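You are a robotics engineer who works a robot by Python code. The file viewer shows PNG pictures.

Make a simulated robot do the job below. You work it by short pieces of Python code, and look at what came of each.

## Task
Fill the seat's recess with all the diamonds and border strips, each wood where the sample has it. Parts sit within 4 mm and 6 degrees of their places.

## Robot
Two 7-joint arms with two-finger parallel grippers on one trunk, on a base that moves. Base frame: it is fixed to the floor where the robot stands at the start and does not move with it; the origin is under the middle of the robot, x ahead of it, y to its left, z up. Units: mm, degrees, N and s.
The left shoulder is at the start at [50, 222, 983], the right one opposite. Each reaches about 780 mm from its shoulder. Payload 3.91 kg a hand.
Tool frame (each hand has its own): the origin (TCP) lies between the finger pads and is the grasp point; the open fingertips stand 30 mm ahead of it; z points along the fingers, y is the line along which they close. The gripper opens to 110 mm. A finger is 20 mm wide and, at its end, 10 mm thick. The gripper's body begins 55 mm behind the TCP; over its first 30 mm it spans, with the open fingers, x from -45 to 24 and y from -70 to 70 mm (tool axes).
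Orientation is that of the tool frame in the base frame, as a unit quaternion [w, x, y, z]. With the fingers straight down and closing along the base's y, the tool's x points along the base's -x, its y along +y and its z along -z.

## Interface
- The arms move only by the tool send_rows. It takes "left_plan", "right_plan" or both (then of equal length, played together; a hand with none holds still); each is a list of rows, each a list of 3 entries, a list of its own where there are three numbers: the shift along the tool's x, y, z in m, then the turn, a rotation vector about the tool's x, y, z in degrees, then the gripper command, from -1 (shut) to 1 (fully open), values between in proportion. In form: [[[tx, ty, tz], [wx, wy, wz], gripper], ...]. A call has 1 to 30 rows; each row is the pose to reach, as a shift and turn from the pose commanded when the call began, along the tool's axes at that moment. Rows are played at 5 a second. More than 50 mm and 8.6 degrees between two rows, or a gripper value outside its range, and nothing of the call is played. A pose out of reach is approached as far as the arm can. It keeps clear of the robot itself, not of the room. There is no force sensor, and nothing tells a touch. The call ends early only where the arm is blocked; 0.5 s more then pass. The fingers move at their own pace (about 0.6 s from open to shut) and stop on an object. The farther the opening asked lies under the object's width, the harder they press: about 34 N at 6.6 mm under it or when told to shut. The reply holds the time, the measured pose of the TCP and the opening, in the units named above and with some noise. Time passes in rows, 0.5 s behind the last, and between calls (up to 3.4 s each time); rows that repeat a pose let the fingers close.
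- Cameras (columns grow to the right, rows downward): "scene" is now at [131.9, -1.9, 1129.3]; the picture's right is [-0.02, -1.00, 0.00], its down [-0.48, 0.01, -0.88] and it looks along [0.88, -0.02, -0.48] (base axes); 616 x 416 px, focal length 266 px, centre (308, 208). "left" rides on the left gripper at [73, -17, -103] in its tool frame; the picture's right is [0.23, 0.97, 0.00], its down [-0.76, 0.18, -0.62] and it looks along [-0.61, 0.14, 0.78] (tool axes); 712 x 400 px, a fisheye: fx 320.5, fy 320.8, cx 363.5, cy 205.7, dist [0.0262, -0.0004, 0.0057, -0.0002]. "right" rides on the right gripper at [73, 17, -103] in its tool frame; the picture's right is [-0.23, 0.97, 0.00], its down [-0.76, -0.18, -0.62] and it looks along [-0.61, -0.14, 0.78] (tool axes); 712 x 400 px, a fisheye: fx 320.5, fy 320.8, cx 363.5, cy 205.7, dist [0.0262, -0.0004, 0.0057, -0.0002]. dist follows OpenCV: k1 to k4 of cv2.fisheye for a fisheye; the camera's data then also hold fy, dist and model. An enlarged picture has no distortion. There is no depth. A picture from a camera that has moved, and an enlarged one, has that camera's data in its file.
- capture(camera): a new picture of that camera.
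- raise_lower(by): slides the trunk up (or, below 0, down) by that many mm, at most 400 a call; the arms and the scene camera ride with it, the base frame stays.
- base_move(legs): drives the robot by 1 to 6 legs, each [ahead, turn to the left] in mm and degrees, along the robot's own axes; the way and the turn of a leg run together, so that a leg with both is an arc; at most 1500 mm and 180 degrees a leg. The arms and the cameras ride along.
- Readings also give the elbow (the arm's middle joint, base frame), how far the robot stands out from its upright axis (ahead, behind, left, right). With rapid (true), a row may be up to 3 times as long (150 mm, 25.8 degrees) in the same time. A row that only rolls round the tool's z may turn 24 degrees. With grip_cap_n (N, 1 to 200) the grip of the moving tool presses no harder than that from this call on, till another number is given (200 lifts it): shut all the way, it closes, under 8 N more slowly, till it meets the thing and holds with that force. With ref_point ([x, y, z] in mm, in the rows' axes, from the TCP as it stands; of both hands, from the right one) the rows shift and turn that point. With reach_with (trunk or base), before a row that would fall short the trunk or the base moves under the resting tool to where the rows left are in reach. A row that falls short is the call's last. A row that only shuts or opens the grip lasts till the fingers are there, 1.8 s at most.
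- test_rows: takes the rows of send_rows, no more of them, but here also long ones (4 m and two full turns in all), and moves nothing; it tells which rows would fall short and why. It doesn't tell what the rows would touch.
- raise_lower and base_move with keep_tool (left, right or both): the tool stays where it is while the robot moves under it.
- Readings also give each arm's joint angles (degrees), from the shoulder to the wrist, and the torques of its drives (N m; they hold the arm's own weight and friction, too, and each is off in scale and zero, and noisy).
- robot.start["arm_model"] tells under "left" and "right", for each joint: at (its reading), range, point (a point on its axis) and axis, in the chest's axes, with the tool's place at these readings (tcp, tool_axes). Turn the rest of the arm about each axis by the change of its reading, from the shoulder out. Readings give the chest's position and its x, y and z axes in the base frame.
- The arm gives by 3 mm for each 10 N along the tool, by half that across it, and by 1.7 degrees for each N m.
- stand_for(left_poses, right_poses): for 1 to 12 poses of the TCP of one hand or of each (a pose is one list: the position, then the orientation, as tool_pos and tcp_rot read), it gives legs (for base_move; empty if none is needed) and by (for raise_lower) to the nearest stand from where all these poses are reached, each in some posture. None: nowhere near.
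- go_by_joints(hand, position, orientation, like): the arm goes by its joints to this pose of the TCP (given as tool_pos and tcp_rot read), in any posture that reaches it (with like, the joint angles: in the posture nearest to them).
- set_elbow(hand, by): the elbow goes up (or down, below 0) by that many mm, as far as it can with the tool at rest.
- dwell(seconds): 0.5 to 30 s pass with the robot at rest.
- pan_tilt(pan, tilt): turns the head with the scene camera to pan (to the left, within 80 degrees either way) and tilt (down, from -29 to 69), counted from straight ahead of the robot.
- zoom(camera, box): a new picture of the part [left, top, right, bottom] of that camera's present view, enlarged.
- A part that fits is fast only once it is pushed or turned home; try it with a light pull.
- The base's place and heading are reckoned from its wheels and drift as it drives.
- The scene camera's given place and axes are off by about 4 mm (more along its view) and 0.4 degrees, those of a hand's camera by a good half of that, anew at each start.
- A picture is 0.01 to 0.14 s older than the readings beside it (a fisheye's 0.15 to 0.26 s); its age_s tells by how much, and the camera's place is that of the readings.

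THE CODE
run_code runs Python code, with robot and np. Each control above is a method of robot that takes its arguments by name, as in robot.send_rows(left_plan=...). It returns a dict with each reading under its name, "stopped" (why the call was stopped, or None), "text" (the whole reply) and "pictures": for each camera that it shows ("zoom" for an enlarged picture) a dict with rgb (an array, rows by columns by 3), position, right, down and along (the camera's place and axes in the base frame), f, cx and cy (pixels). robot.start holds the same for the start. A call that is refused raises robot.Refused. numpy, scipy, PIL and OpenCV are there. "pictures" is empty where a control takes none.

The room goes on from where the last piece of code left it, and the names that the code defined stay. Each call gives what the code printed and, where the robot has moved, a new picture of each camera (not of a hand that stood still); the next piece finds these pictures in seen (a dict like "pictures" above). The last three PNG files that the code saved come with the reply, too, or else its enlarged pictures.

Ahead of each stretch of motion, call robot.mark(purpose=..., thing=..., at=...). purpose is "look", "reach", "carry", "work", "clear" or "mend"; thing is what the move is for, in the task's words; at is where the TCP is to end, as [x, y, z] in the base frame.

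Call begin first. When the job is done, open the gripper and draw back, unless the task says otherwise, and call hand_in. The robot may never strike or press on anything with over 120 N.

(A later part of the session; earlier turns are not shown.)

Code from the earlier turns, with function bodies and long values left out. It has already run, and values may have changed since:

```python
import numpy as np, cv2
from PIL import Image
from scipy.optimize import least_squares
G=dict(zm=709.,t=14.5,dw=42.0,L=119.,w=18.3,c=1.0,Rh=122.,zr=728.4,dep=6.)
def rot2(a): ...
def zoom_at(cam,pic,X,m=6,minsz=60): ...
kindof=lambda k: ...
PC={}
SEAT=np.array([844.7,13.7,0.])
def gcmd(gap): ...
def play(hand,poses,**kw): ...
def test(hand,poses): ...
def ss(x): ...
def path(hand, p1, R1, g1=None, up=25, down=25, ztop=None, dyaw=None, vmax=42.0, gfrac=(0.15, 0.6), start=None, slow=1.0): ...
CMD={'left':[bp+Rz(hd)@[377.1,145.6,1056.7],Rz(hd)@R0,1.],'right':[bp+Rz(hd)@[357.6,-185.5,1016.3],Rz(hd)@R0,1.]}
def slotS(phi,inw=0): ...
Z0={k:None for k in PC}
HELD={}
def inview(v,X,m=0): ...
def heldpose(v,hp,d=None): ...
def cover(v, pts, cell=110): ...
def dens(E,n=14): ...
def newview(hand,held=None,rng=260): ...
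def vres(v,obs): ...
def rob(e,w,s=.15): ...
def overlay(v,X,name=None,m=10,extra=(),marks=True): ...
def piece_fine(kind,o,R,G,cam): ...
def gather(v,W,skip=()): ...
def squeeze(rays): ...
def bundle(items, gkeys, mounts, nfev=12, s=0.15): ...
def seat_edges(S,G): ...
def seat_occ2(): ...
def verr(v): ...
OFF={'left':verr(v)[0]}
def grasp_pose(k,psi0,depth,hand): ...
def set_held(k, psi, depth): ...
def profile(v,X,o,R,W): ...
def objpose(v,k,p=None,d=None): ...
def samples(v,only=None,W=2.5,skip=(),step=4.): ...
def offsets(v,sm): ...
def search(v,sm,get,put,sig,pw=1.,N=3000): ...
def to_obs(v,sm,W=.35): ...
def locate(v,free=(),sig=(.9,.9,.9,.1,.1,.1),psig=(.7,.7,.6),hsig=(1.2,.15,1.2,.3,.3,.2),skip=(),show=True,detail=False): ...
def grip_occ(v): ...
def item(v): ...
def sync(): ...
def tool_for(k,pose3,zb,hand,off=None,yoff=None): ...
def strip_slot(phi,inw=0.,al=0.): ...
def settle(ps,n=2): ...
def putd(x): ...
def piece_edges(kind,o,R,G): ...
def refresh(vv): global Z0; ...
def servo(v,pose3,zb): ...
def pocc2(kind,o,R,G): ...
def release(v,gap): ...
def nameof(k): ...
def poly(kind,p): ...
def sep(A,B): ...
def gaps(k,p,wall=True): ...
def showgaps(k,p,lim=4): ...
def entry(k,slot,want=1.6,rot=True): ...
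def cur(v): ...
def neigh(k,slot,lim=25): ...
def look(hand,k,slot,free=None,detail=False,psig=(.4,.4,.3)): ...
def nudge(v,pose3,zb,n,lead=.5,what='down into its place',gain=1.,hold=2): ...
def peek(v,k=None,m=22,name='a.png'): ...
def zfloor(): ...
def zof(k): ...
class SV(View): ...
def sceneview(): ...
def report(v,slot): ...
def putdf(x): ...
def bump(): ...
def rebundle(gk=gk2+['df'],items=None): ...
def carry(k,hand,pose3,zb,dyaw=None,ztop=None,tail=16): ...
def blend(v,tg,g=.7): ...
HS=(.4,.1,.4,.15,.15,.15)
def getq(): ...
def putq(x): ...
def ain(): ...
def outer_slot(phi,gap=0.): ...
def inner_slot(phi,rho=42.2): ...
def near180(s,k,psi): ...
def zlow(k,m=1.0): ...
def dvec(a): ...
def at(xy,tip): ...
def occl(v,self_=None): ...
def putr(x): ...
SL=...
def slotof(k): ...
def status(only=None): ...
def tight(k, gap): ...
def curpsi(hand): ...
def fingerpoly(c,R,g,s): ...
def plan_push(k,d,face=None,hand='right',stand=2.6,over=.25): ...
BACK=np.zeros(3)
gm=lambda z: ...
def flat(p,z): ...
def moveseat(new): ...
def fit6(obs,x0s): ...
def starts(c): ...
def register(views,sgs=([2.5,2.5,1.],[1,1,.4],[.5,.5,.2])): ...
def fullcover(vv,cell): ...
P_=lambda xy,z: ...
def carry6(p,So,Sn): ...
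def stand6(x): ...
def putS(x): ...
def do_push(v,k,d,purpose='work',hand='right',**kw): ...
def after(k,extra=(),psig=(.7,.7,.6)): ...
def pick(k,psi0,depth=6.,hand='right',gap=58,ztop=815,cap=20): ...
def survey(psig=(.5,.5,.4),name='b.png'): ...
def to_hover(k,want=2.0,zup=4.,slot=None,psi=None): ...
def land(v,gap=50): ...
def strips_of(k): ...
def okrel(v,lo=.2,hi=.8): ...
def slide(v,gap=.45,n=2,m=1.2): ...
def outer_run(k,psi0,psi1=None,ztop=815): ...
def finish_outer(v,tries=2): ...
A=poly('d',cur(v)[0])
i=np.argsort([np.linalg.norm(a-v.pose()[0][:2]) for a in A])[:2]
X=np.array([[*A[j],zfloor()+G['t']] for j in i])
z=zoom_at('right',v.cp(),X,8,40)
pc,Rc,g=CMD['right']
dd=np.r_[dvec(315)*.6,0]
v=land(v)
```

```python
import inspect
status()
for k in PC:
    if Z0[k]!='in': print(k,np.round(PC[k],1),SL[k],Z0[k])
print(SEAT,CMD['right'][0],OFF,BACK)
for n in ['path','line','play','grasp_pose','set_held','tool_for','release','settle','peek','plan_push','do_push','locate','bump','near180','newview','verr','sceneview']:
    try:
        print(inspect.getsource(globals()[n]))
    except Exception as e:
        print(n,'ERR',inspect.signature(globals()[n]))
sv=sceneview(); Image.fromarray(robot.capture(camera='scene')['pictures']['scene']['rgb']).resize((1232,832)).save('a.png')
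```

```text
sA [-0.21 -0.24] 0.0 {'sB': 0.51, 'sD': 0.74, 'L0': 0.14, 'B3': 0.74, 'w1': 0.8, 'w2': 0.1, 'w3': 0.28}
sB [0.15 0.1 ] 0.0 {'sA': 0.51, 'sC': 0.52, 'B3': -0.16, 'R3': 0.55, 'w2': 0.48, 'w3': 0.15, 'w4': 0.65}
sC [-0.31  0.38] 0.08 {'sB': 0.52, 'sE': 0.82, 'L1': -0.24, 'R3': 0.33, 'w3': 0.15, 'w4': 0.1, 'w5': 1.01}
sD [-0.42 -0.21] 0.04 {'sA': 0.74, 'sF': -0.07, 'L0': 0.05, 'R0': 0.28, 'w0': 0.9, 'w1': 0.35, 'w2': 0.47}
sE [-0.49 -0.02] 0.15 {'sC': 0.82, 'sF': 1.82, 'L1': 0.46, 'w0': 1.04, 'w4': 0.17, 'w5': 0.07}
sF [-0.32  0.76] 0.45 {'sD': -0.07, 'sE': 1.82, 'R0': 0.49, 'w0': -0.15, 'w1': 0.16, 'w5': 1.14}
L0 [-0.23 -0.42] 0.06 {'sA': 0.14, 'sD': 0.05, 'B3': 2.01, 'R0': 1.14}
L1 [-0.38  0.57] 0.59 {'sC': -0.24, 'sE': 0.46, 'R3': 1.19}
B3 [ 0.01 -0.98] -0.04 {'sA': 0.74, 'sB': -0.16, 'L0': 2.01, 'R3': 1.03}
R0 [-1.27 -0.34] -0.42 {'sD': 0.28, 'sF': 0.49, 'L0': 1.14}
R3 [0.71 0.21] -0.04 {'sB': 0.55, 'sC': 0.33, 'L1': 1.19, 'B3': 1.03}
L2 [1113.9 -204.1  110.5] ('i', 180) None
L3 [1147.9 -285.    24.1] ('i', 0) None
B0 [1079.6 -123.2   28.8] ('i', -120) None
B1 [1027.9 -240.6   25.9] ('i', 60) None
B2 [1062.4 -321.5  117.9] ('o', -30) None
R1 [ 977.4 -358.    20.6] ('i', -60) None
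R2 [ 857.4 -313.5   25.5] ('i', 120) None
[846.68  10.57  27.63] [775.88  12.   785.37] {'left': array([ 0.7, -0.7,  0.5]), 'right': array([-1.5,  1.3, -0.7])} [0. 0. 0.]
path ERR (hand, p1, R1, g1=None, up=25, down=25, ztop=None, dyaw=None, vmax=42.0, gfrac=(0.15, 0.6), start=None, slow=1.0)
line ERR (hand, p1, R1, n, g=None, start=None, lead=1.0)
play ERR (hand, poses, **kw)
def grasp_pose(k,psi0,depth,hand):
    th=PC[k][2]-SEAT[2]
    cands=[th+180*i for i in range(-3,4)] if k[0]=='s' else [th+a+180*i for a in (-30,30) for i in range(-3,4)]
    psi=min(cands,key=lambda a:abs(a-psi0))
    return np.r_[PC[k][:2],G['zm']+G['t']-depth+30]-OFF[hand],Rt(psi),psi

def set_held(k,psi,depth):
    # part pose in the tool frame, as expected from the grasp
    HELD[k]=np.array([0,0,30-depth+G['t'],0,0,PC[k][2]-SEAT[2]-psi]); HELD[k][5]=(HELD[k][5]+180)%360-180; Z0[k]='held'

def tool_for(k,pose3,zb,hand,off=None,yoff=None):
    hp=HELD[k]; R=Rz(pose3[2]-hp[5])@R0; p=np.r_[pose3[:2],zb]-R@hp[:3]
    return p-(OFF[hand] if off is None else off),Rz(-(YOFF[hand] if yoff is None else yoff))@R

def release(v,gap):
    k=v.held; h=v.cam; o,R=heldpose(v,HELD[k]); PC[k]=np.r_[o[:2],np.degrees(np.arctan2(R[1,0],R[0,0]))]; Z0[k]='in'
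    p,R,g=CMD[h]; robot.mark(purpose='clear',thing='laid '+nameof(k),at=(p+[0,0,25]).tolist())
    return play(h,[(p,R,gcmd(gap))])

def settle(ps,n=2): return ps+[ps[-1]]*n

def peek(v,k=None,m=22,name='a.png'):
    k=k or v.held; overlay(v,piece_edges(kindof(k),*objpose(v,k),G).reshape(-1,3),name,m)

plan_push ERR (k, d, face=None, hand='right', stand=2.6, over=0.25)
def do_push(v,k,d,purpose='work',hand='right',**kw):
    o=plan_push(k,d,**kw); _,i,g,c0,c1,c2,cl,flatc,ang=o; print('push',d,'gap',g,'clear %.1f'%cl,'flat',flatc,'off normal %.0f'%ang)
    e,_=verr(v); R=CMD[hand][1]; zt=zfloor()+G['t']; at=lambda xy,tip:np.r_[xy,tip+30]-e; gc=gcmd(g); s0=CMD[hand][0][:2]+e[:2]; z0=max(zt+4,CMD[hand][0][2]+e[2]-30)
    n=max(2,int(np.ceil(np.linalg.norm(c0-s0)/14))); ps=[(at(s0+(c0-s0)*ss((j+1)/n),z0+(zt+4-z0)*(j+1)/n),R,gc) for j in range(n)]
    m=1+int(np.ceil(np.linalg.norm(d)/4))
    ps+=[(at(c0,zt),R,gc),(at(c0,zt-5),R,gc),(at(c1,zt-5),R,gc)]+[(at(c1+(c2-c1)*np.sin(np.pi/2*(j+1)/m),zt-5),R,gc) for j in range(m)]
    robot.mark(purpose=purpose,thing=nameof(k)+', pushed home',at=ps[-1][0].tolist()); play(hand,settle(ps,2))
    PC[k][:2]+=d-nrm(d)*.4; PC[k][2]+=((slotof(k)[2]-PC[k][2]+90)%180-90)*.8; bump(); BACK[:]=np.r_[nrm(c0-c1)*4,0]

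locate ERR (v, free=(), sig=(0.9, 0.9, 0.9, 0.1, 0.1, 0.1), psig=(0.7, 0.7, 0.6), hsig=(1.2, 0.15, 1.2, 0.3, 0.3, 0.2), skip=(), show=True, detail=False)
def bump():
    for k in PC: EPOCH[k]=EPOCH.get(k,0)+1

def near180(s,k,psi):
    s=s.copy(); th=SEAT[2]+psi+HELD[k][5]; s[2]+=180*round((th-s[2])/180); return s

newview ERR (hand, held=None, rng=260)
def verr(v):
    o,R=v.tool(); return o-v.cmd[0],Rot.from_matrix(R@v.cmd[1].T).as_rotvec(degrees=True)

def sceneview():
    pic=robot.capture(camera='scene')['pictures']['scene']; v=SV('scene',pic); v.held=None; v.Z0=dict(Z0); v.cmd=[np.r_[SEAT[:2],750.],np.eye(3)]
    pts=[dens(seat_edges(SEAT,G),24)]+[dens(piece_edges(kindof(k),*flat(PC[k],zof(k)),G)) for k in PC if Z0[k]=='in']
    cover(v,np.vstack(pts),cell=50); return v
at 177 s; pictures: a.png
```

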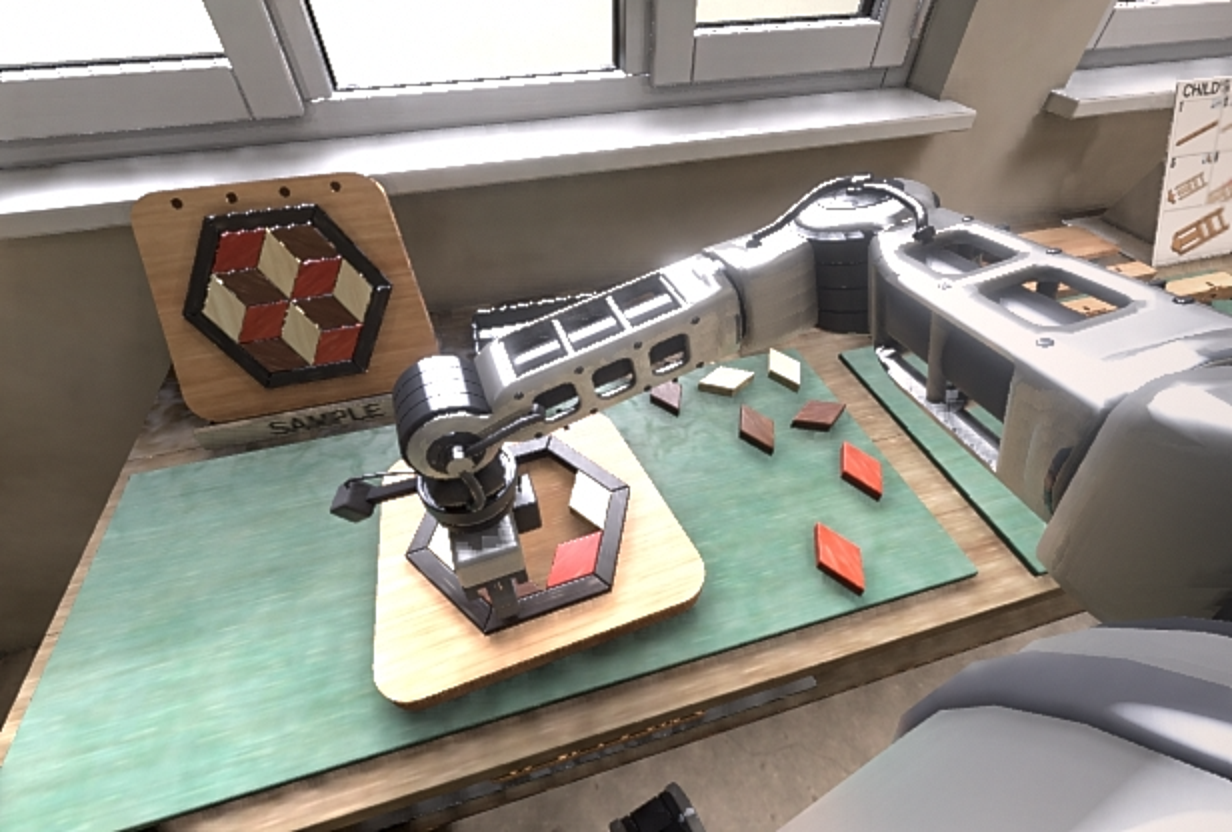

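```python
s=tight('B2',.4); print(rot2(-SEAT[2])@(s-slotof('B2'))[:2],showgaps('B2',s))
v=outer_run('B2',-60,-90)
```

```text
[-0.71  0.47] {'sE': 0.4, 'sF': 0.4, 'L1': 1.36, 'R0': 1.26}
t 181.6 n 18 stopped None pos [1063.3 -319.7  758. ] err [-0.74  2.09 -1.27] rot err [-0.14 -0.08 -0.11] gap 40.6 q [  78.   73. -104.   79.  -89.   65. -107.] chest [439.1, -155.8, 1097.9]
view d [-0.96 -0.75  0.02  0.03 -0.01 -0.09] sd [0.12 0.14 0.07 0.06 0.03 0.02] tool-cmd [-1.84  1.45 -1.43] [-0.07  0.04  0.  ] {'view': 0.4, 'B2': 0.42}
 held [ -1.     0.09  40.28   0.    -0.02 149.94] sd [0.1  0.05 0.21 0.11 0.11 0.08]
part now [1063.07 -320.85  117.89] 717.5548433502294 was [1062.44 -321.49  117.95] mat 717.79
scene d [ 0.11 -0.19 -0.12 -0.05 -0.05 -0.05] 69
entry [-1.14  0.71] 0.8314187967041111
t 185.5 n 19 stopped None pos [918.3   7.7 795.2] err [-1.02  0.5  -1.56] rot err [0.12 0.2  0.3 ] gap 40.6 q [  82.   32. -100.   86.  -95.   76.  -28.] chest [439.3, -156.6, 1096.2]
view d [-0.23 -0.4   0.03  0.    0.02 -0.01] sd [0.1  0.12 0.07 0.03 0.03 0.02] tool-cmd [-0.66  1.03 -1.66] [0.14 0.14 0.26] {'view': 0.37, 'B2': 0.41}
 held [ -1.24   0.13  40.42   0.01  -0.05 149.91] sd [0.1  0.05 0.18 0.14 0.14 0.08]
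part vs slot (part axes) [-0.32 -0.91] angle 0.24 bottom above floor 19.08 tilt [ 0.12 -0.09]
gaps {'sE': -0.14, 'sF': 0.35, 'L1': 1.7, 'R0': 1.63}
t 186.8 n 6 stopped None pos [918.8   8.  782.4] err [-0.29  0.64 -2.04] rot err [0.12 0.2  0.33] gap 40.6 q [  81.   31. -100.   85.  -96.   74.  -28.] chest [439.3, -156.6, 1096.2]
view d [-1.   -0.47  0.02  0.02 -0.04 -0.09] sd [0.09 0.11 0.07 0.03 0.03 0.02] tool-cmd [-0.55  0.82 -1.68] [0.13 0.16 0.27] {'view': 0.38, 'B2': 0.41}
 held [ -0.99   0.1   40.03   0.04  -0.1  149.79] sd [0.11 0.05 0.19 0.14 0.14 0.09]
part vs slot (part axes) [-0.18 -0.62] angle 0.09 bottom above floor 7.13 tilt [ 0.14 -0.03]
gaps {'sE': 0.22, 'sF': 0.44, 'L1': 1.43, 'R0': 1.41}
at 187 s; pictures: scene, right, a.png
```

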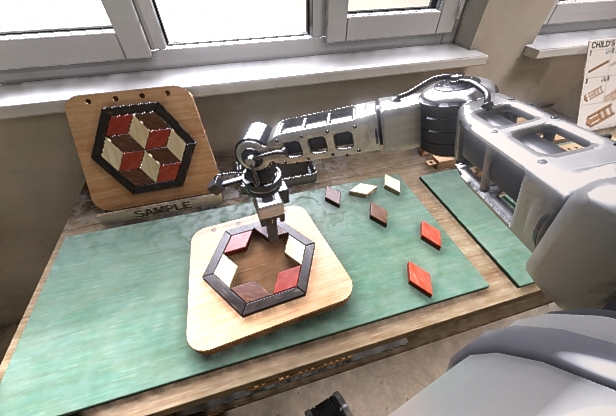

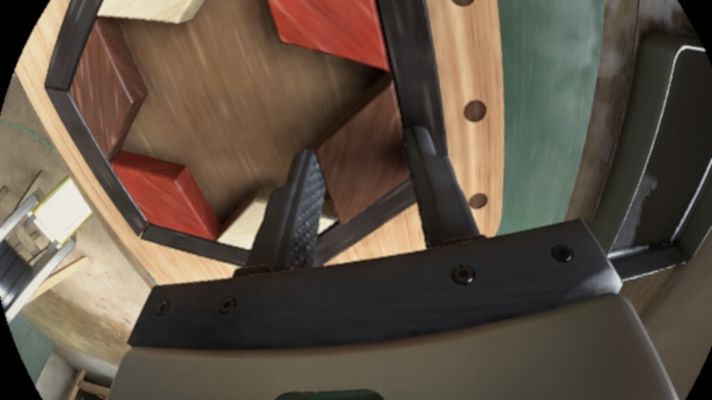

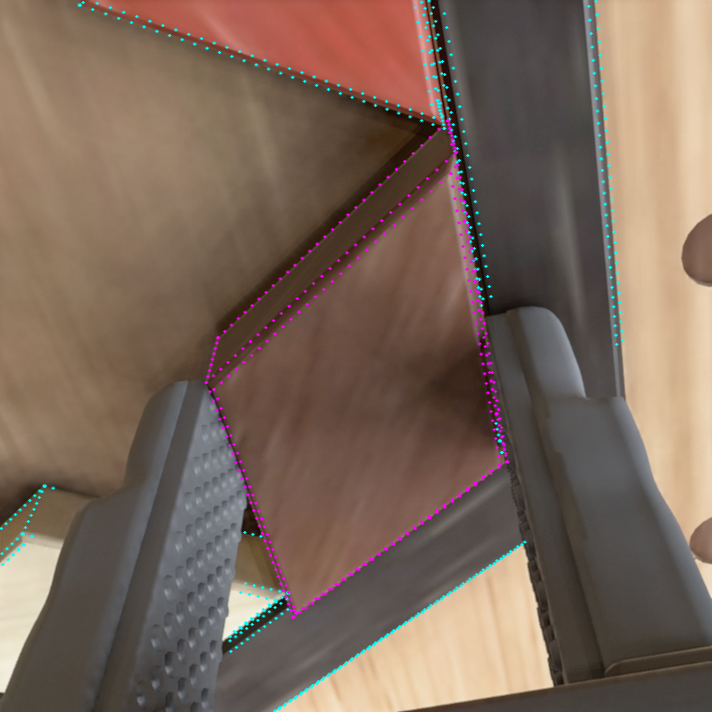

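```python
v=land(v)
```

```text
t 187.4 n 1 stopped None pos [918.9   8.  782.4] err [-0.19  0.64 -2.04] rot err [ 0.12  0.2  -0.34] gap 50.3 q [  81.   31. -100.   85.  -96.   74.  -27.] chest [439.3, -156.6, 1096.2]
view d [ 0.22 -0.92 -0.08 -0.02 -0.05 -0.06] sd [0.12 0.13 0.08 0.03 0.03 0.03] tool-cmd [-0.34  0.93 -1.75] [ 0.11  0.19 -0.21] {'view': 0.38, 'B2': 0.36, 'L1': 0.38, 'R0': 0.39}
 moved B2 [ 0.15  0.29 -0.48]
 moved L1 [ 0.05  0.43 -0.48]
 moved R0 [0.07 0.2  0.26]
L1 [-0.14  0.93] 0.11 {'sC': 0.49, 'sE': 0.71, 'B2': 1.15, 'R3': 0.87}
B2 [-0.43  0.43] -0.39 {'sE': 0.15, 'sF': -0.12, 'L1': 1.15, 'R0': 1.73}
R0 [-1.12 -0.2 ] -0.17 {'sD': 0.24, 'sF': 0.39, 'L0': 1.09, 'B2': 1.73}
landed [0.27 0.18] tool jump [ 0.21  0.11 -0.07] [-0.03  0.03 -0.48]
at 187 s; pictures: scene, right, a.png
```

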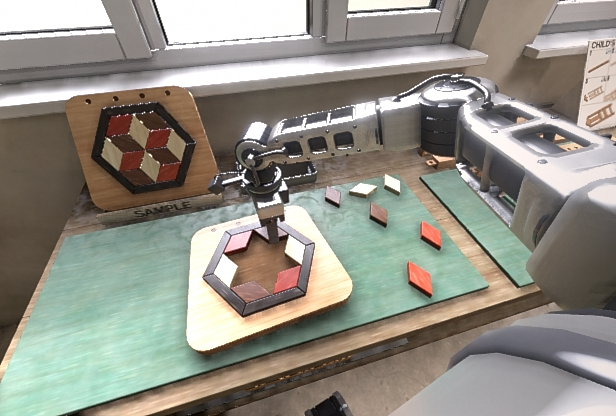

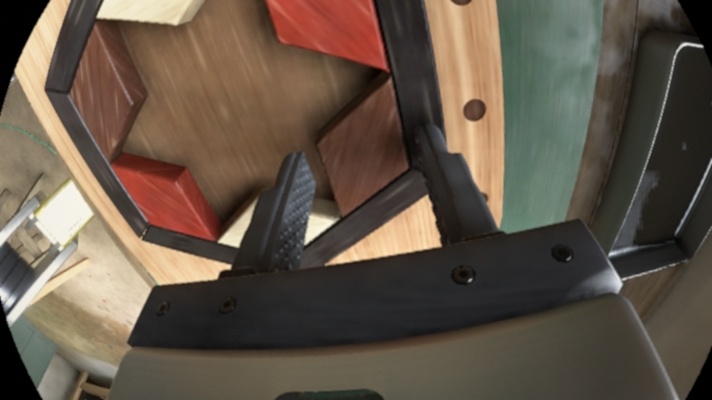

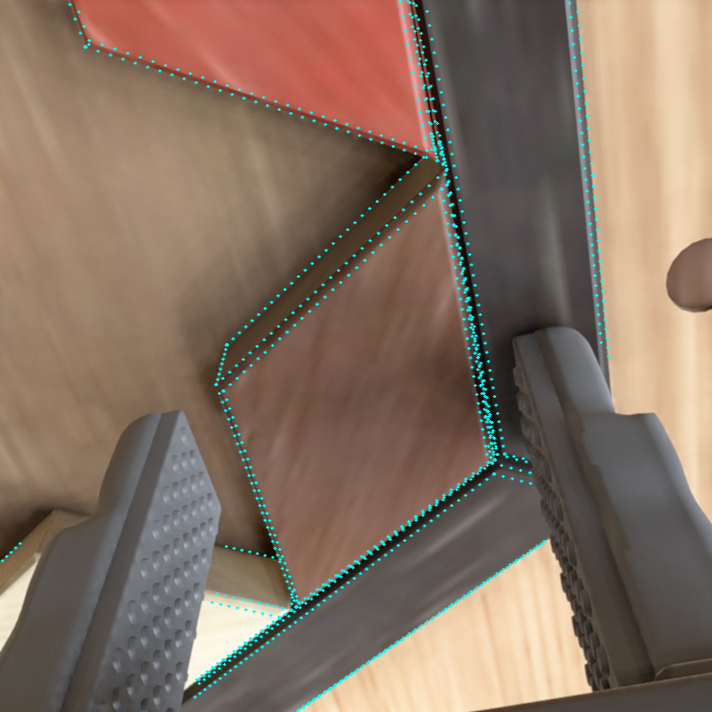

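```python
def outers_of(k):
    phi=SL[k][1]; return [j for j in SL if SL[j][0]=='o' and abs((SL[j][1]-phi+180)%360-180)<40]
def inners_of(k):
    phi=SL[k][1]; return [j for j in SL if j!=k and SL[j][0]=='i' and abs((SL[j][1]-phi+180)%360-180)<70]
def itight(k,gap):
    s=slotof(k); st=outers_of(k)
    r=least_squares(lambda x:[sep(poly(k,s+[x[0],x[1],0]),poly(j,PC[j]))-gap for j in st],[0,0]); s[:2]+=r.x; return s
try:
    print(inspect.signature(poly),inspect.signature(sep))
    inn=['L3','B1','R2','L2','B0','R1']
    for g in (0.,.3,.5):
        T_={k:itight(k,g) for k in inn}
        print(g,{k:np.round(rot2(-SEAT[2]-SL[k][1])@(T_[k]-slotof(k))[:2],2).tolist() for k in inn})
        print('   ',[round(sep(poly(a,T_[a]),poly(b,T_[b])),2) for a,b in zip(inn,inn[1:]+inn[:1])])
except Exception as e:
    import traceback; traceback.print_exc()
print(G)
```

```text
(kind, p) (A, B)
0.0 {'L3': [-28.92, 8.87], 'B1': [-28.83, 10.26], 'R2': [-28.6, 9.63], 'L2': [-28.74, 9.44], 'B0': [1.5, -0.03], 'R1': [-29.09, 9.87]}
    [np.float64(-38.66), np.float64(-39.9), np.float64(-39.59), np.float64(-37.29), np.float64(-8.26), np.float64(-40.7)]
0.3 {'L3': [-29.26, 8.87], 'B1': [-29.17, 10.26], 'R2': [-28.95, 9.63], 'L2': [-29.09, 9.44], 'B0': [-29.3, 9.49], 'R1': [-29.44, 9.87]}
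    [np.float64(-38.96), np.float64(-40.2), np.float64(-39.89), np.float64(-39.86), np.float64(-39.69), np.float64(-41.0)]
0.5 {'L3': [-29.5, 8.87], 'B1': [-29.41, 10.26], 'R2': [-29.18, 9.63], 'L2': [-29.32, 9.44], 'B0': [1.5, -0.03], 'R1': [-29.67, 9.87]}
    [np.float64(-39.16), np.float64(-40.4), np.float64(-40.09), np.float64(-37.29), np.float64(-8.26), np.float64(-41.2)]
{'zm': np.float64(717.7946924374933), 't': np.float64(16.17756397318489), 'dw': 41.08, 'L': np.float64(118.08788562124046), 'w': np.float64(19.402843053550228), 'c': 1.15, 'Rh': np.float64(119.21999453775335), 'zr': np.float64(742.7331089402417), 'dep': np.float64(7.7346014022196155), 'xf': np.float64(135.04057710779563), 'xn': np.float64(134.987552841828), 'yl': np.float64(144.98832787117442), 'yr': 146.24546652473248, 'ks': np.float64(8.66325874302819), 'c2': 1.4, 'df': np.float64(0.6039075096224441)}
at 187 s; pictures: none, as the robot has not moved
```

```python
PL=lambda k,p: poly(kindof(k),p)
def itight(k,gap):
    s=slotof(k); st=outers_of(k)
    r=least_squares(lambda x:[sep(PL(k,s+[x[0],x[1],0]),PL(j,PC[j]))-gap for j in st],[0,0]); s[:2]+=r.x; return s
for g in (0.,.3,.5):
    T_={k:itight(k,g) for k in inn}
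    print(g,{k:np.round(rot2(-SEAT[2]-SL[k][1])@(T_[k]-slotof(k))[:2],2).tolist() for k in inn})
    print('   ',[round(float(sep(PL(a,T_[a]),PL(b,T_[b]))),2) for a,b in zip(inn,inn[1:]+inn[:1])])
print(PL('B1',np.zeros(3)))
print(outer_slot(30),inner_slot(0),SEAT)
```

```text
0.0 {'L3': [0.75, -0.1], 'B1': [0.84, 0.51], 'R2': [1.7, 0.28], 'L2': [0.84, 0.18], 'B0': [0.64, -0.1], 'R1': [0.78, 0.08]}
    [2.45, 2.19, 2.3, 1.62, 1.99, 1.73]
0.3 {'L3': [0.15, -0.1], 'B1': [0.24, 0.51], 'R2': [1.1, 0.28], 'L2': [0.23, 0.18], 'B0': [0.04, -0.1], 'R1': [0.18, 0.08]}
    [1.85, 1.59, 1.7, 1.02, 1.39, 1.13]
0.5 {'L3': [-0.25, -0.1], 'B1': [-0.16, 0.51], 'R2': [0.7, 0.28], 'L2': [-0.17, 0.18], 'B0': [-0.36, -0.1], 'R1': [-0.22, 0.08]}
    [1.45, 1.18, 1.3, 0.62, 0.99, 0.73]
[[ 41.08   0.  ]
 [  0.    23.72]
 [-41.08   0.  ]
 [  0.   -23.72]]
[885.81  72.31 147.63] [884.06  30.14  27.63] [846.68  10.57  27.63]
at 187 s; pictures: none, as the robot has not moved
```

```python
def rows_of(k):
    phi=SL[k][1]; f=lambda t,a:[j for j in SL if SL[j][0]==t and abs((SL[j][1]-a+180)%360-180)<5][0]
    return [(f('o',phi+30),f('i',phi-60)),(f('o',phi-30),f('i',phi+60))]
def gp(k,p,j): return float(sep(PL(k,p),PL(j,PC[j])))
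def isolve(k,go):
    s=slotof(k); rw=rows_of(k); nb=[j for r in rw for j in r if Z0[j]=='in']
    s[2]+=np.mean([(PC[j][2]-slotof(j)[2]+90)%180-90 for j in nb])
    def res(x):
        p=s+[x[0],x[1],0]; return [gp(k,p,o)-(gp(k,p,i) if Z0[i]=='in' else go) for o,i in rw]
    s[:2]+=least_squares(res,[0,0]).x; return s
def rowgaps(k,p): return [{j:round(gp(k,p,j),2) for j in r if Z0[j]=='in'} for r in rows_of(k)]
def inner_run(k,psi0,psi1,go=1.2,ztop=815,zup=3.5):
    o=OFF['right'].copy(); OFF['right']=np.array([-1.6,.6,-1.2]); v=pick(k,psi0,6.0,ztop=ztop); OFF['right']=o
    sv=sceneview(); locate(sv,skip=[j for j in PC if Z0[j]!='in'],show=False); print('scene d',sv.d,len(sv.obs)); assert len(sv.obs)>30
    ent=near180(isolve(k,go),k,psi1); print('entry',rowgaps(k,ent))
    r=carry(k,'right',ent,zfloor()+G['t']+zup); assert r['right_finger_gap']>39
    v=look('right',k,ent,free=[]); print(rowgaps(k,cur(v)[0])); peek(v,m=30); return v,ent
OFF['right']=np.array([-1.2,1.2,-1.0])
for k in inn: print(k,rows_of(k))
v,ent=inner_run('B1',-152,-90,go=1.3)
```

```text
L3 [('R0', 'R1'), ('B2', 'B1')]
B1 [('L0', 'L3'), ('R0', 'R2')]
R2 [('B3', 'B1'), ('L0', 'L2')]
L2 [('R3', 'R2'), ('B3', 'B0')]
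B0 [('L1', 'L2'), ('R3', 'R1')]
R1 [('B2', 'B0'), ('L1', 'L3')]
t 191.4 n 14 stopped None pos [1027.  -241.4  759.1] err [-2.53 -0.24 -0.07] rot err [0.  0.  0.1] gap 40.2 q [  79.   67. -103.   88.  -94.   66.    1.] chest [439.4, -155.5, 1096.9]
view d [-0.88  0.01 -0.42 -0.12 -0.03  0.  ] sd [0.16 0.08 0.07 0.04 0.03 0.01] tool-cmd [-2.74  0.37  0.35] [-0.25 -0.04  0.1 ] {'view': 0.38, 'B1': 0.33}
 held [  1.17   0.07  41.53   0.02  -0.01 150.01] sd [0.1  0.05 0.29 0.11 0.12 0.1 ]
part now [1027.53 -240.04   26.05] 717.9902768518656 was [1027.93 -240.56   25.95] mat 717.79
scene d [-0.06  0.21 -0.18 -0.01 -0.05 -0.07] 75
entry [{'L0': 1.3}, {'R0': 1.3}]
t 195.3 n 19 stopped None pos [848.6  51.3 797.7] err [-0.92  2.58 -0.11] rot err [ 0.12  0.2  -0.24] gap 40.2 q [  83.   23. -100.   89.  -97.   77.  -14.] chest [438.8, -154.9, 1095.3]
view d [-0.63 -1.34  0.97  0.1   0.15  0.  ] sd [0.08 0.12 0.04 0.04 0.02 0.02] tool-cmd [-1.87  1.28 -0.34] [ 0.1   0.03 -0.23] {'view': 0.36, 'B1': 0.46}
 held [  1.56   0.07  41.53   0.05  -0.06 149.91] sd [0.1  0.04 0.18 0.14 0.13 0.08]
part vs slot (part axes) [0.46 0.89] angle -0.32 bottom above floor 20.34 tilt [ 0.05 -0.03]
gaps {'sD': 1.47, 'L0': 0.24, 'R0': 1.74}
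[{'L0': 0.24}, {'R0': 1.74}]
at 195 s; pictures: scene, right, a.png
```

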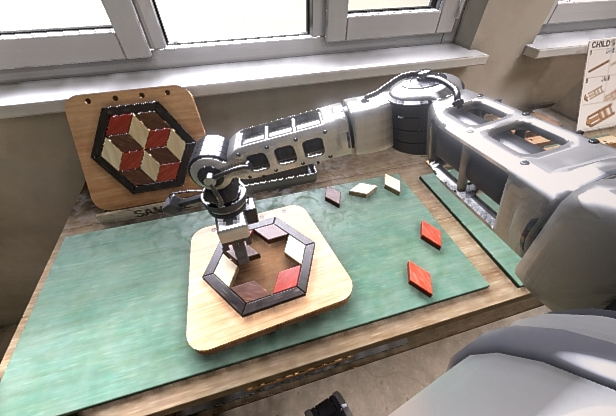

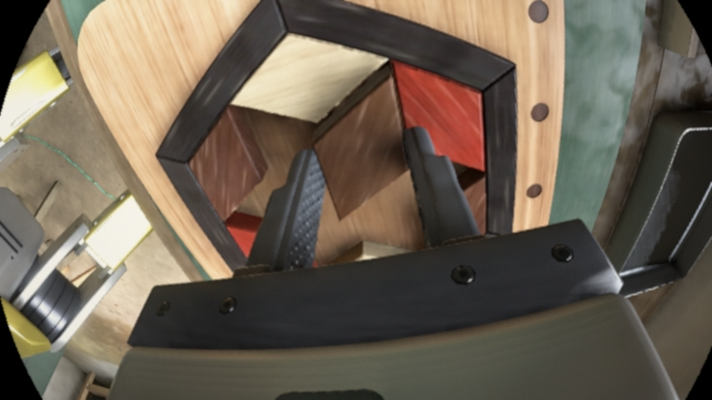

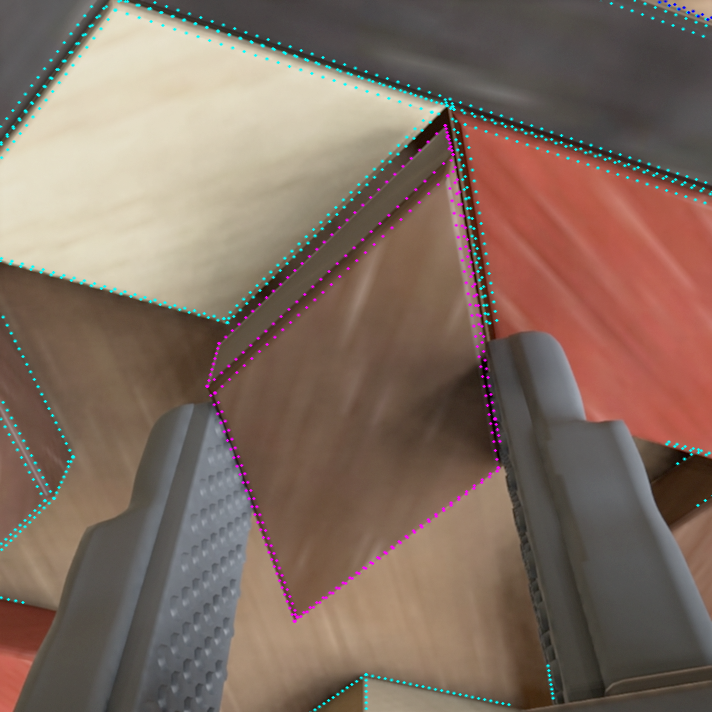

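```python
nudge(v,blend(v,ent,.3),zlow('B1',1.1),4)
v=look('right','B1',ent,free=[]); print(rowgaps('B1',cur(v)[0])); peek(v,m=30)
```

```text
t 196.6 n 6 stopped None pos [849.4  51.4 783.2] err [-0.36  2.75 -0.02] rot err [ 0.12  0.2  -0.34] gap 40.2 q [  81.   22. -101.   88.  -98.   75.  -15.] chest [438.8, -154.9, 1095.3]
view d [-0.24  0.15  0.48  0.03 -0.07 -0.01] sd [0.08 0.12 0.04 0.04 0.02 0.02] tool-cmd [-0.92  1.63 -0.05] [ 0.11  0.05 -0.3 ] {'view': 0.37, 'B1': 0.43}
 held [  1.67   0.13  41.48   0.08  -0.03 149.86] sd [0.11 0.05 0.2  0.14 0.14 0.08]
part vs slot (part axes) [ 0.91 -0.28] angle -0.35 bottom above floor 6.09 tilt [ 0.1  -0.05]
gaps {'sD': 1.02, 'L0': 1.02, 'R0': 0.48}
[{'L0': 1.02}, {'R0': 0.48}]
at 197 s; pictures: scene, right, a.png
```

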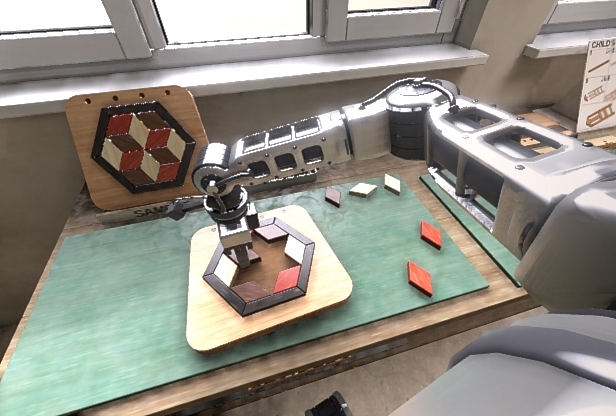

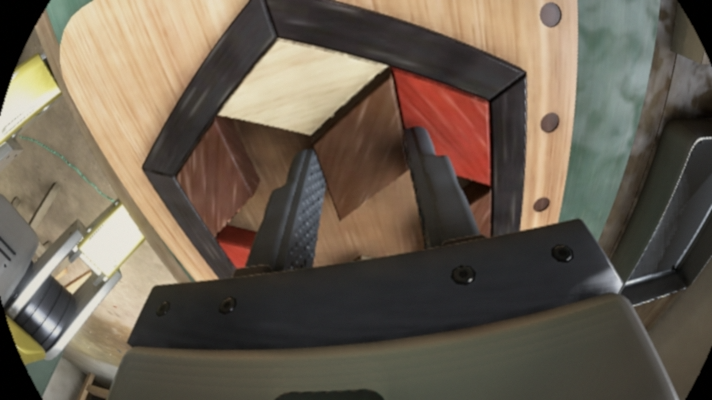

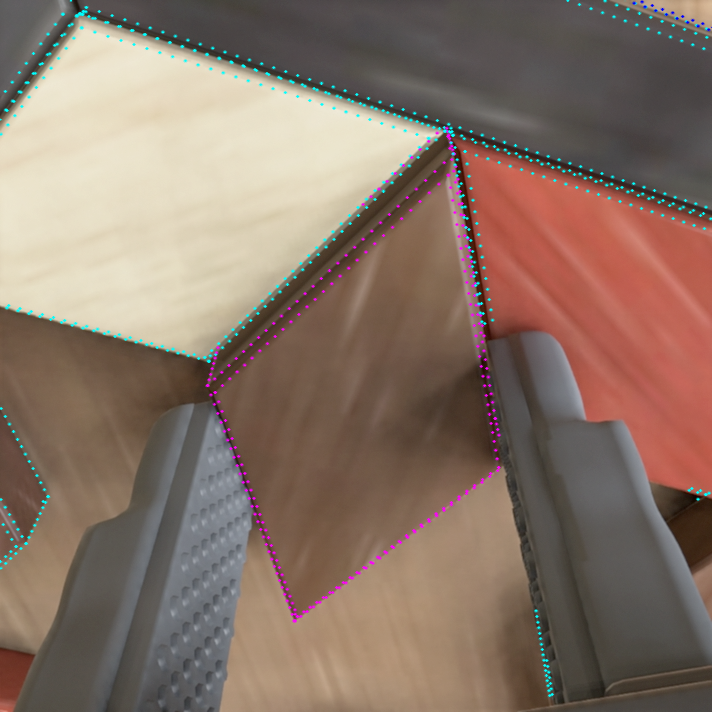

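```python
def islide(v,go=.35,n=2,m=1.1,gain=1.):
    k=v.held; tg=near180(isolve(k,go),k,curpsi('right')); c,_=cur(v); tg[2]=c[2]+.5*((tg[2]-c[2]+90)%180-90); tg[:2]=c[:2]+gain*(tg-c)[:2]
    print('move',rot2(-SEAT[2])@(tg-c)[:2]); nudge(v,tg,zlow(k,m),n,lead=1,what='home into its notch')
    v=look('right',k,tg,free=[]); print(rowgaps(k,cur(v)[0])); peek(v,m=30); return v
v=islide(v,.35,1)
```

```text
move [0.25 0.99]
t 197.3 n 3 stopped None pos [848.   51.1 783.1] err [-1.5   1.38  0.17] rot err [0.06 0.1  0.15] gap 40.2 q [  81.   22. -101.   88.  -98.   75.  -15.] chest [438.8, -154.9, 1095.3]
view d [-0.3  -0.05  0.34  0.07 -0.01  0.06] sd [0.08 0.13 0.05 0.05 0.02 0.02] tool-cmd [-0.86  1.58  0.19] [0.07 0.01 0.04] {'view': 0.37, 'B1': 0.41}
 held [  1.61   0.09  41.54   0.05  -0.02 149.89] sd [0.11 0.05 0.2  0.14 0.14 0.08]
part vs slot (part axes) [-0.08 -0.03] angle 0.37 bottom above floor 5.98 tilt [ 0.05 -0.02]
gaps {'sD': 0.11, 'L0': 0.38, 'R0': 0.33}
[{'L0': 0.38}, {'R0': 0.33}]
at 197 s; pictures: scene, a.png
```

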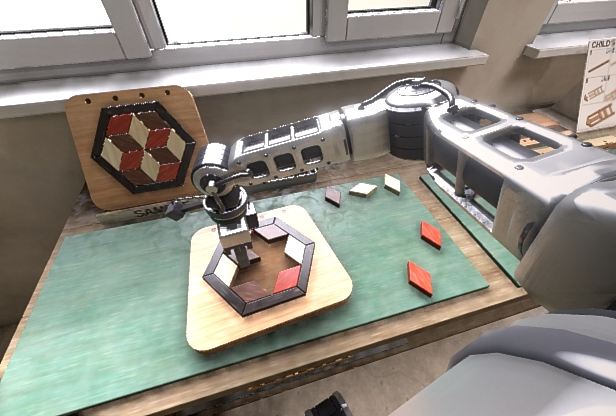

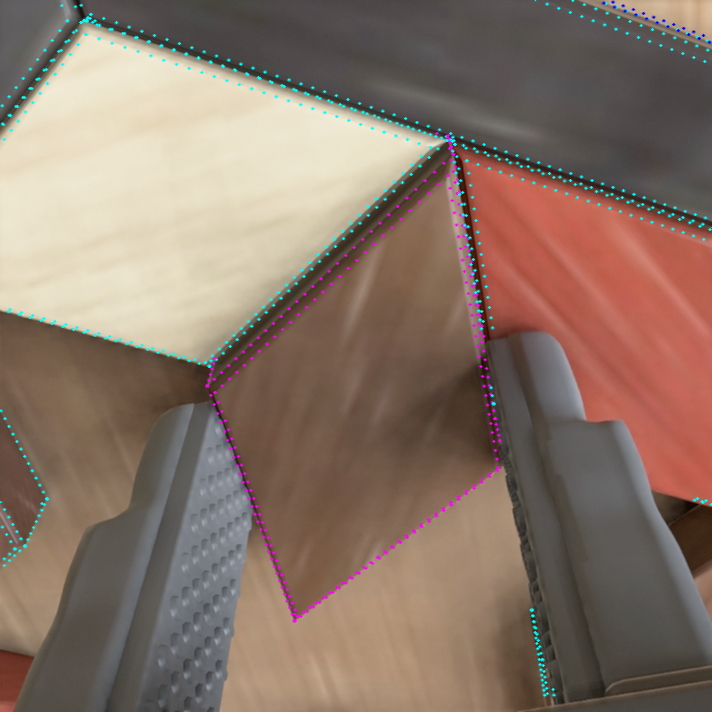

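```python
v=land(v); print(rowgaps('B1',PC['B1']))
```

```text
t 197.9 n 1 stopped None pos [848.   51.1 783.1] err [-1.5   1.38  0.17] rot err [0.06 0.1  0.15] gap 50.2 q [  81.   22. -101.   88.  -98.   75.  -15.] chest [438.8, -154.9, 1095.4]
view d [-0.28 -0.    0.34  0.09 -0.02  0.06] sd [0.08 0.14 0.04 0.05 0.02 0.02] tool-cmd [-0.86  1.59  0.19] [0.09 0.03 0.04] {'view': 0.37, 'B1': 0.42, 'L0': 0.4, 'R0': 0.34}
 moved B1 [-0.04  0.15 -0.28]
 moved L0 [ 0.13  0.03 -0.14]
 moved R0 [-0.65  1.01 -0.17]
L0 [-0.1  -0.45] -0.08 {'sA': 0.19, 'sD': 0.01, 'B1': 0.21, 'B3': 2.13, 'R0': 0.77}
B1 [-0.34  0.44] -0.14 {'sD': -0.04, 'L0': 0.21, 'R0': 0.2}
R0 [-1.23  0.99] -0.34 {'sD': -0.85, 'sF': 0.46, 'L0': 0.77, 'B1': 0.2, 'B2': 2.82}
landed [0.04 0.15] tool jump [ 0.    0.01 -0.  ] [ 0.02  0.02 -0.  ]
[{'L0': 0.21}, {'R0': 0.2}]
at 198 s; pictures: scene, right, a.png
```

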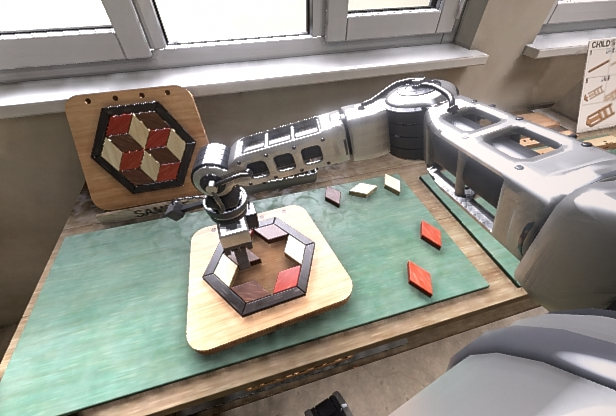

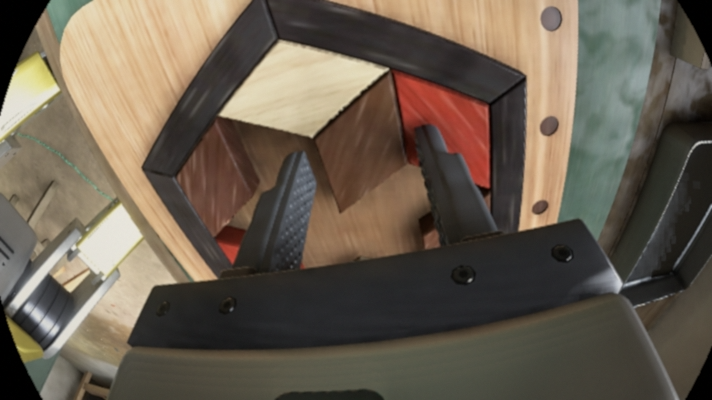

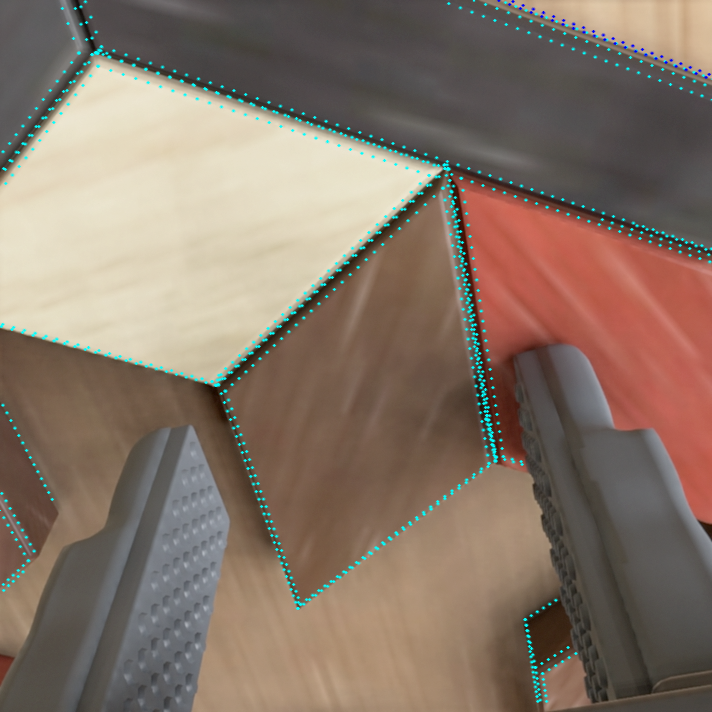

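```python
s=slotof('R0'); PC['R0'][:2]=s[:2]+rot2(SEAT[2])@[-1.15,-.2]; status(['R0'])
for ps0 in (-153,-33):
    p,R,psi=grasp_pose('L3',ps0,6,'right'); print(psi,test('right',path('right',p,R,gcmd(58),ztop=815)))
v,ent=inner_run('L3',-153,-150,go=1.3)
```

```text
R0 [-1.15 -0.2 ] -0.34 {'sD': 0.15, 'sF': 0.39, 'L0': 0.89, 'B1': 0.28, 'B2': 1.74}
-153.50547887496035 every row is in reach
-33.505478874960346 every row is in reach
t 202.5 n 18 stopped None pos [1147.2 -284.6  757.4] err [-2.31  1.   -1.77] rot err [-0.16  0.31 -0.02] gap 40.4 q [ 75.  52. -97.  42. -82.  70. -29.] chest [440.0, -155.7, 1096.7]
view d [ 0.63  0.28 -0.7   0.    0.04  0.09] sd [0.14 0.19 0.22 0.07 0.06 0.03] tool-cmd [-1.63  1.15 -1.22] [-0.09  0.06  0.06] {'view': 0.38, 'L3': 0.41}
 held [ -0.49  -0.01  39.54  -0.02  -0.06 150.26] sd [0.11 0.05 0.18 0.11 0.12 0.09]
part now [1147.54 -284.9    24.45] 718.4166639750865 was [1147.91 -285.     24.13] mat 717.79
scene d [ 0.2   0.07 -0.14 -0.02 -0.07 -0.05] 74
entry [{'R0': 1.3}, {'B2': 1.05, 'B1': 1.05}]
t 206.8 n 21 stopped None pos [883.3  29.3 795. ] err [-1.03  0.86 -0.82] rot err [ 0.26  0.01 -0.27] gap 40.4 q [  82.   27. -100.   88.  -97.   76.   40.] chest [440.0, -155.7, 1096.5]
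view d [ 0.43 -0.52 -0.26 -0.03  0.16  0.09] sd [0.06 0.11 0.03 0.04 0.01 0.01] tool-cmd [-1.01  1.26 -1.29] [ 0.08 -0.09 -0.23] {'view': 0.36, 'L3': 0.43}
 held [ -0.4    0.03  39.59  -0.    -0.1  150.28] sd [0.09 0.05 0.16 0.14 0.14 0.08]
part vs slot (part axes) [ 0.38 -0.01] angle -0.21 bottom above floor 19.34 tilt [-0.04  0.01]
gaps {'sF': 1.37, 'B1': 1.12, 'B2': 0.8, 'R0': 1.12}
[{'R0': 1.12}, {'B2': 0.8, 'B1': 1.12}]
at 207 s; pictures: scene, right, a.png
```

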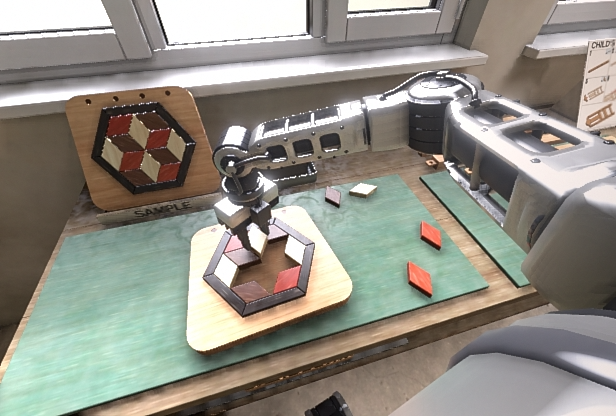

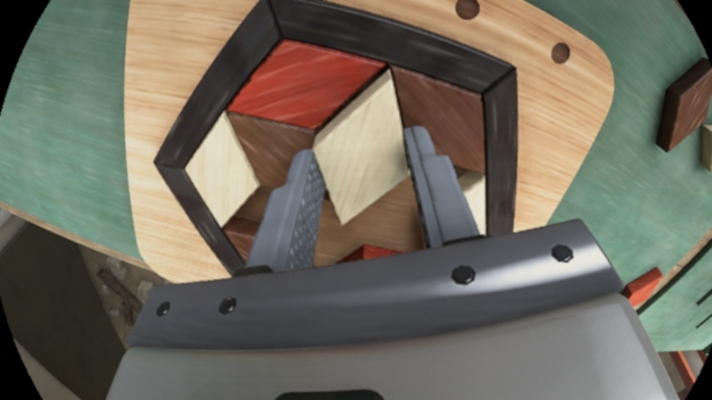

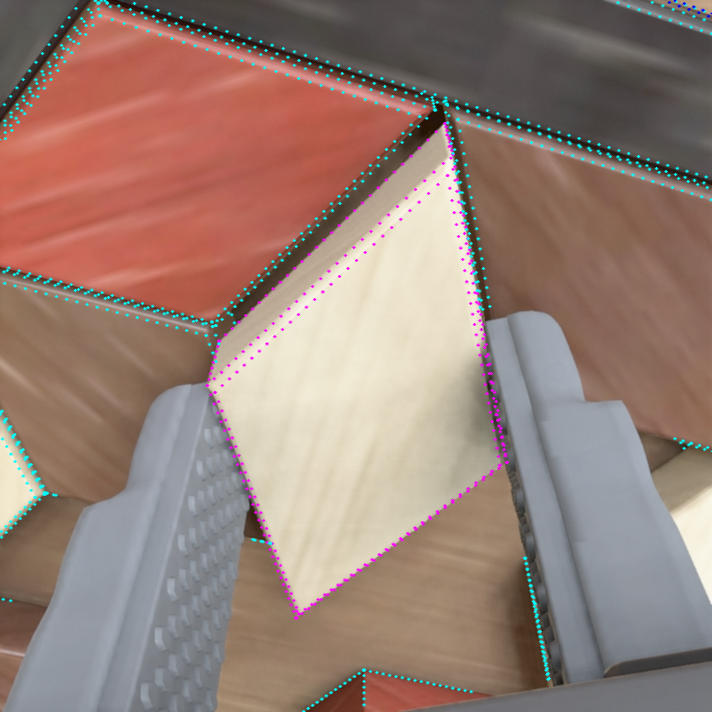

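```python
nudge(v,blend(v,ent,.7),zlow('L3',1.1),4)
v=look('right','L3',ent,free=[]); print(rowgaps('L3',cur(v)[0])); peek(v,m=30)
```

```text
t 208.1 n 6 stopped None pos [882.6  29.1 783.9] err [-1.55  0.72 -0.27] rot err [ 0.31 -0.09  0.15] gap 40.4 q [  81.   27. -101.   87.  -98.   75.   40.] chest [440.0, -155.7, 1096.5]
view d [ 0.16 -1.21  0.01 -0.05  0.16  0.01] sd [0.06 0.11 0.03 0.04 0.02 0.01] tool-cmd [-1.4   0.95 -1.35] [ 0.08 -0.05  0.07] {'view': 0.37, 'L3': 0.37}
 held [ -0.3    0.06  39.58   0.02  -0.04 150.3 ] sd [0.11 0.05 0.17 0.14 0.14 0.08]
part vs slot (part axes) [-0.22 -0.04] angle 0.27 bottom above floor 7.64 tilt [-0.01 -0.06]
gaps {'sF': 1.96, 'B1': 1.05, 'B2': 1.08, 'R0': 1.28}
[{'R0': 1.28}, {'B2': 1.08, 'B1': 1.05}]
at 208 s; pictures: scene, right, a.png
```

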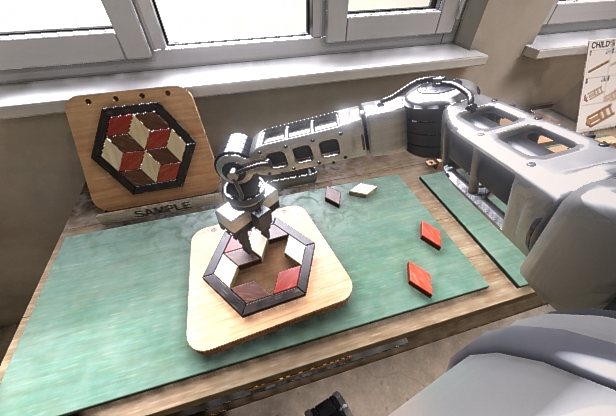

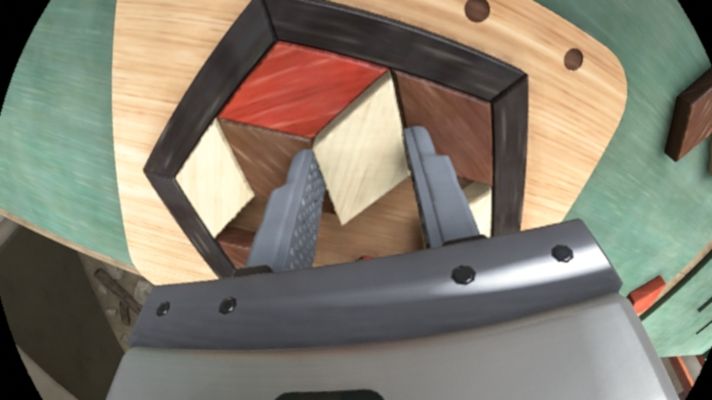

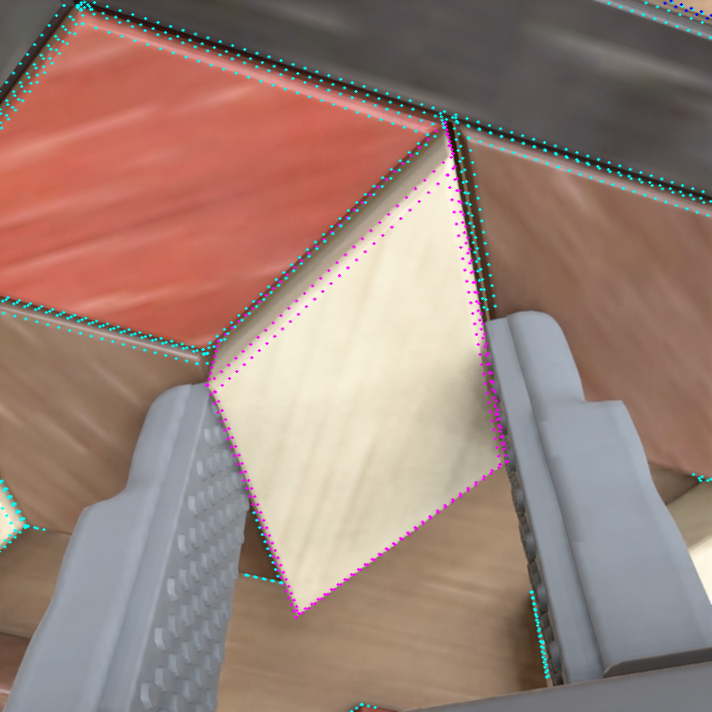

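```python
v=islide(v,.3,1)
```

```text
move [1.22 0.62]
t 208.8 n 3 stopped None pos [883.8  30.5 783.1] err [-1.19  0.95 -1.13] rot err [ 0.31 -0.09  0.28] gap 40.4 q [  81.   27. -101.   87.  -98.   75.   40.] chest [440.0, -155.7, 1096.5]
view d [-0.75 -0.46 -0.46 -0.05  0.16  0.06] sd [0.06 0.11 0.03 0.04 0.02 0.01] tool-cmd [-1.35  1.02 -1.39] [ 0.09 -0.05  0.24] {'view': 0.37, 'L3': 0.36}
 held [ -0.28   0.07  39.54   0.03  -0.02 150.3 ] sd [0.1  0.05 0.17 0.14 0.14 0.08]
part vs slot (part axes) [0.16 0.08] angle 0.17 bottom above floor 7.70 tilt [-0.01 -0.09]
gaps {'sF': 0.58, 'B1': 1.12, 'B2': 0.98, 'R0': -0.03}
[{'R0': -0.03}, {'B2': 0.98, 'B1': 1.12}]
at 209 s; pictures: scene, a.png
```

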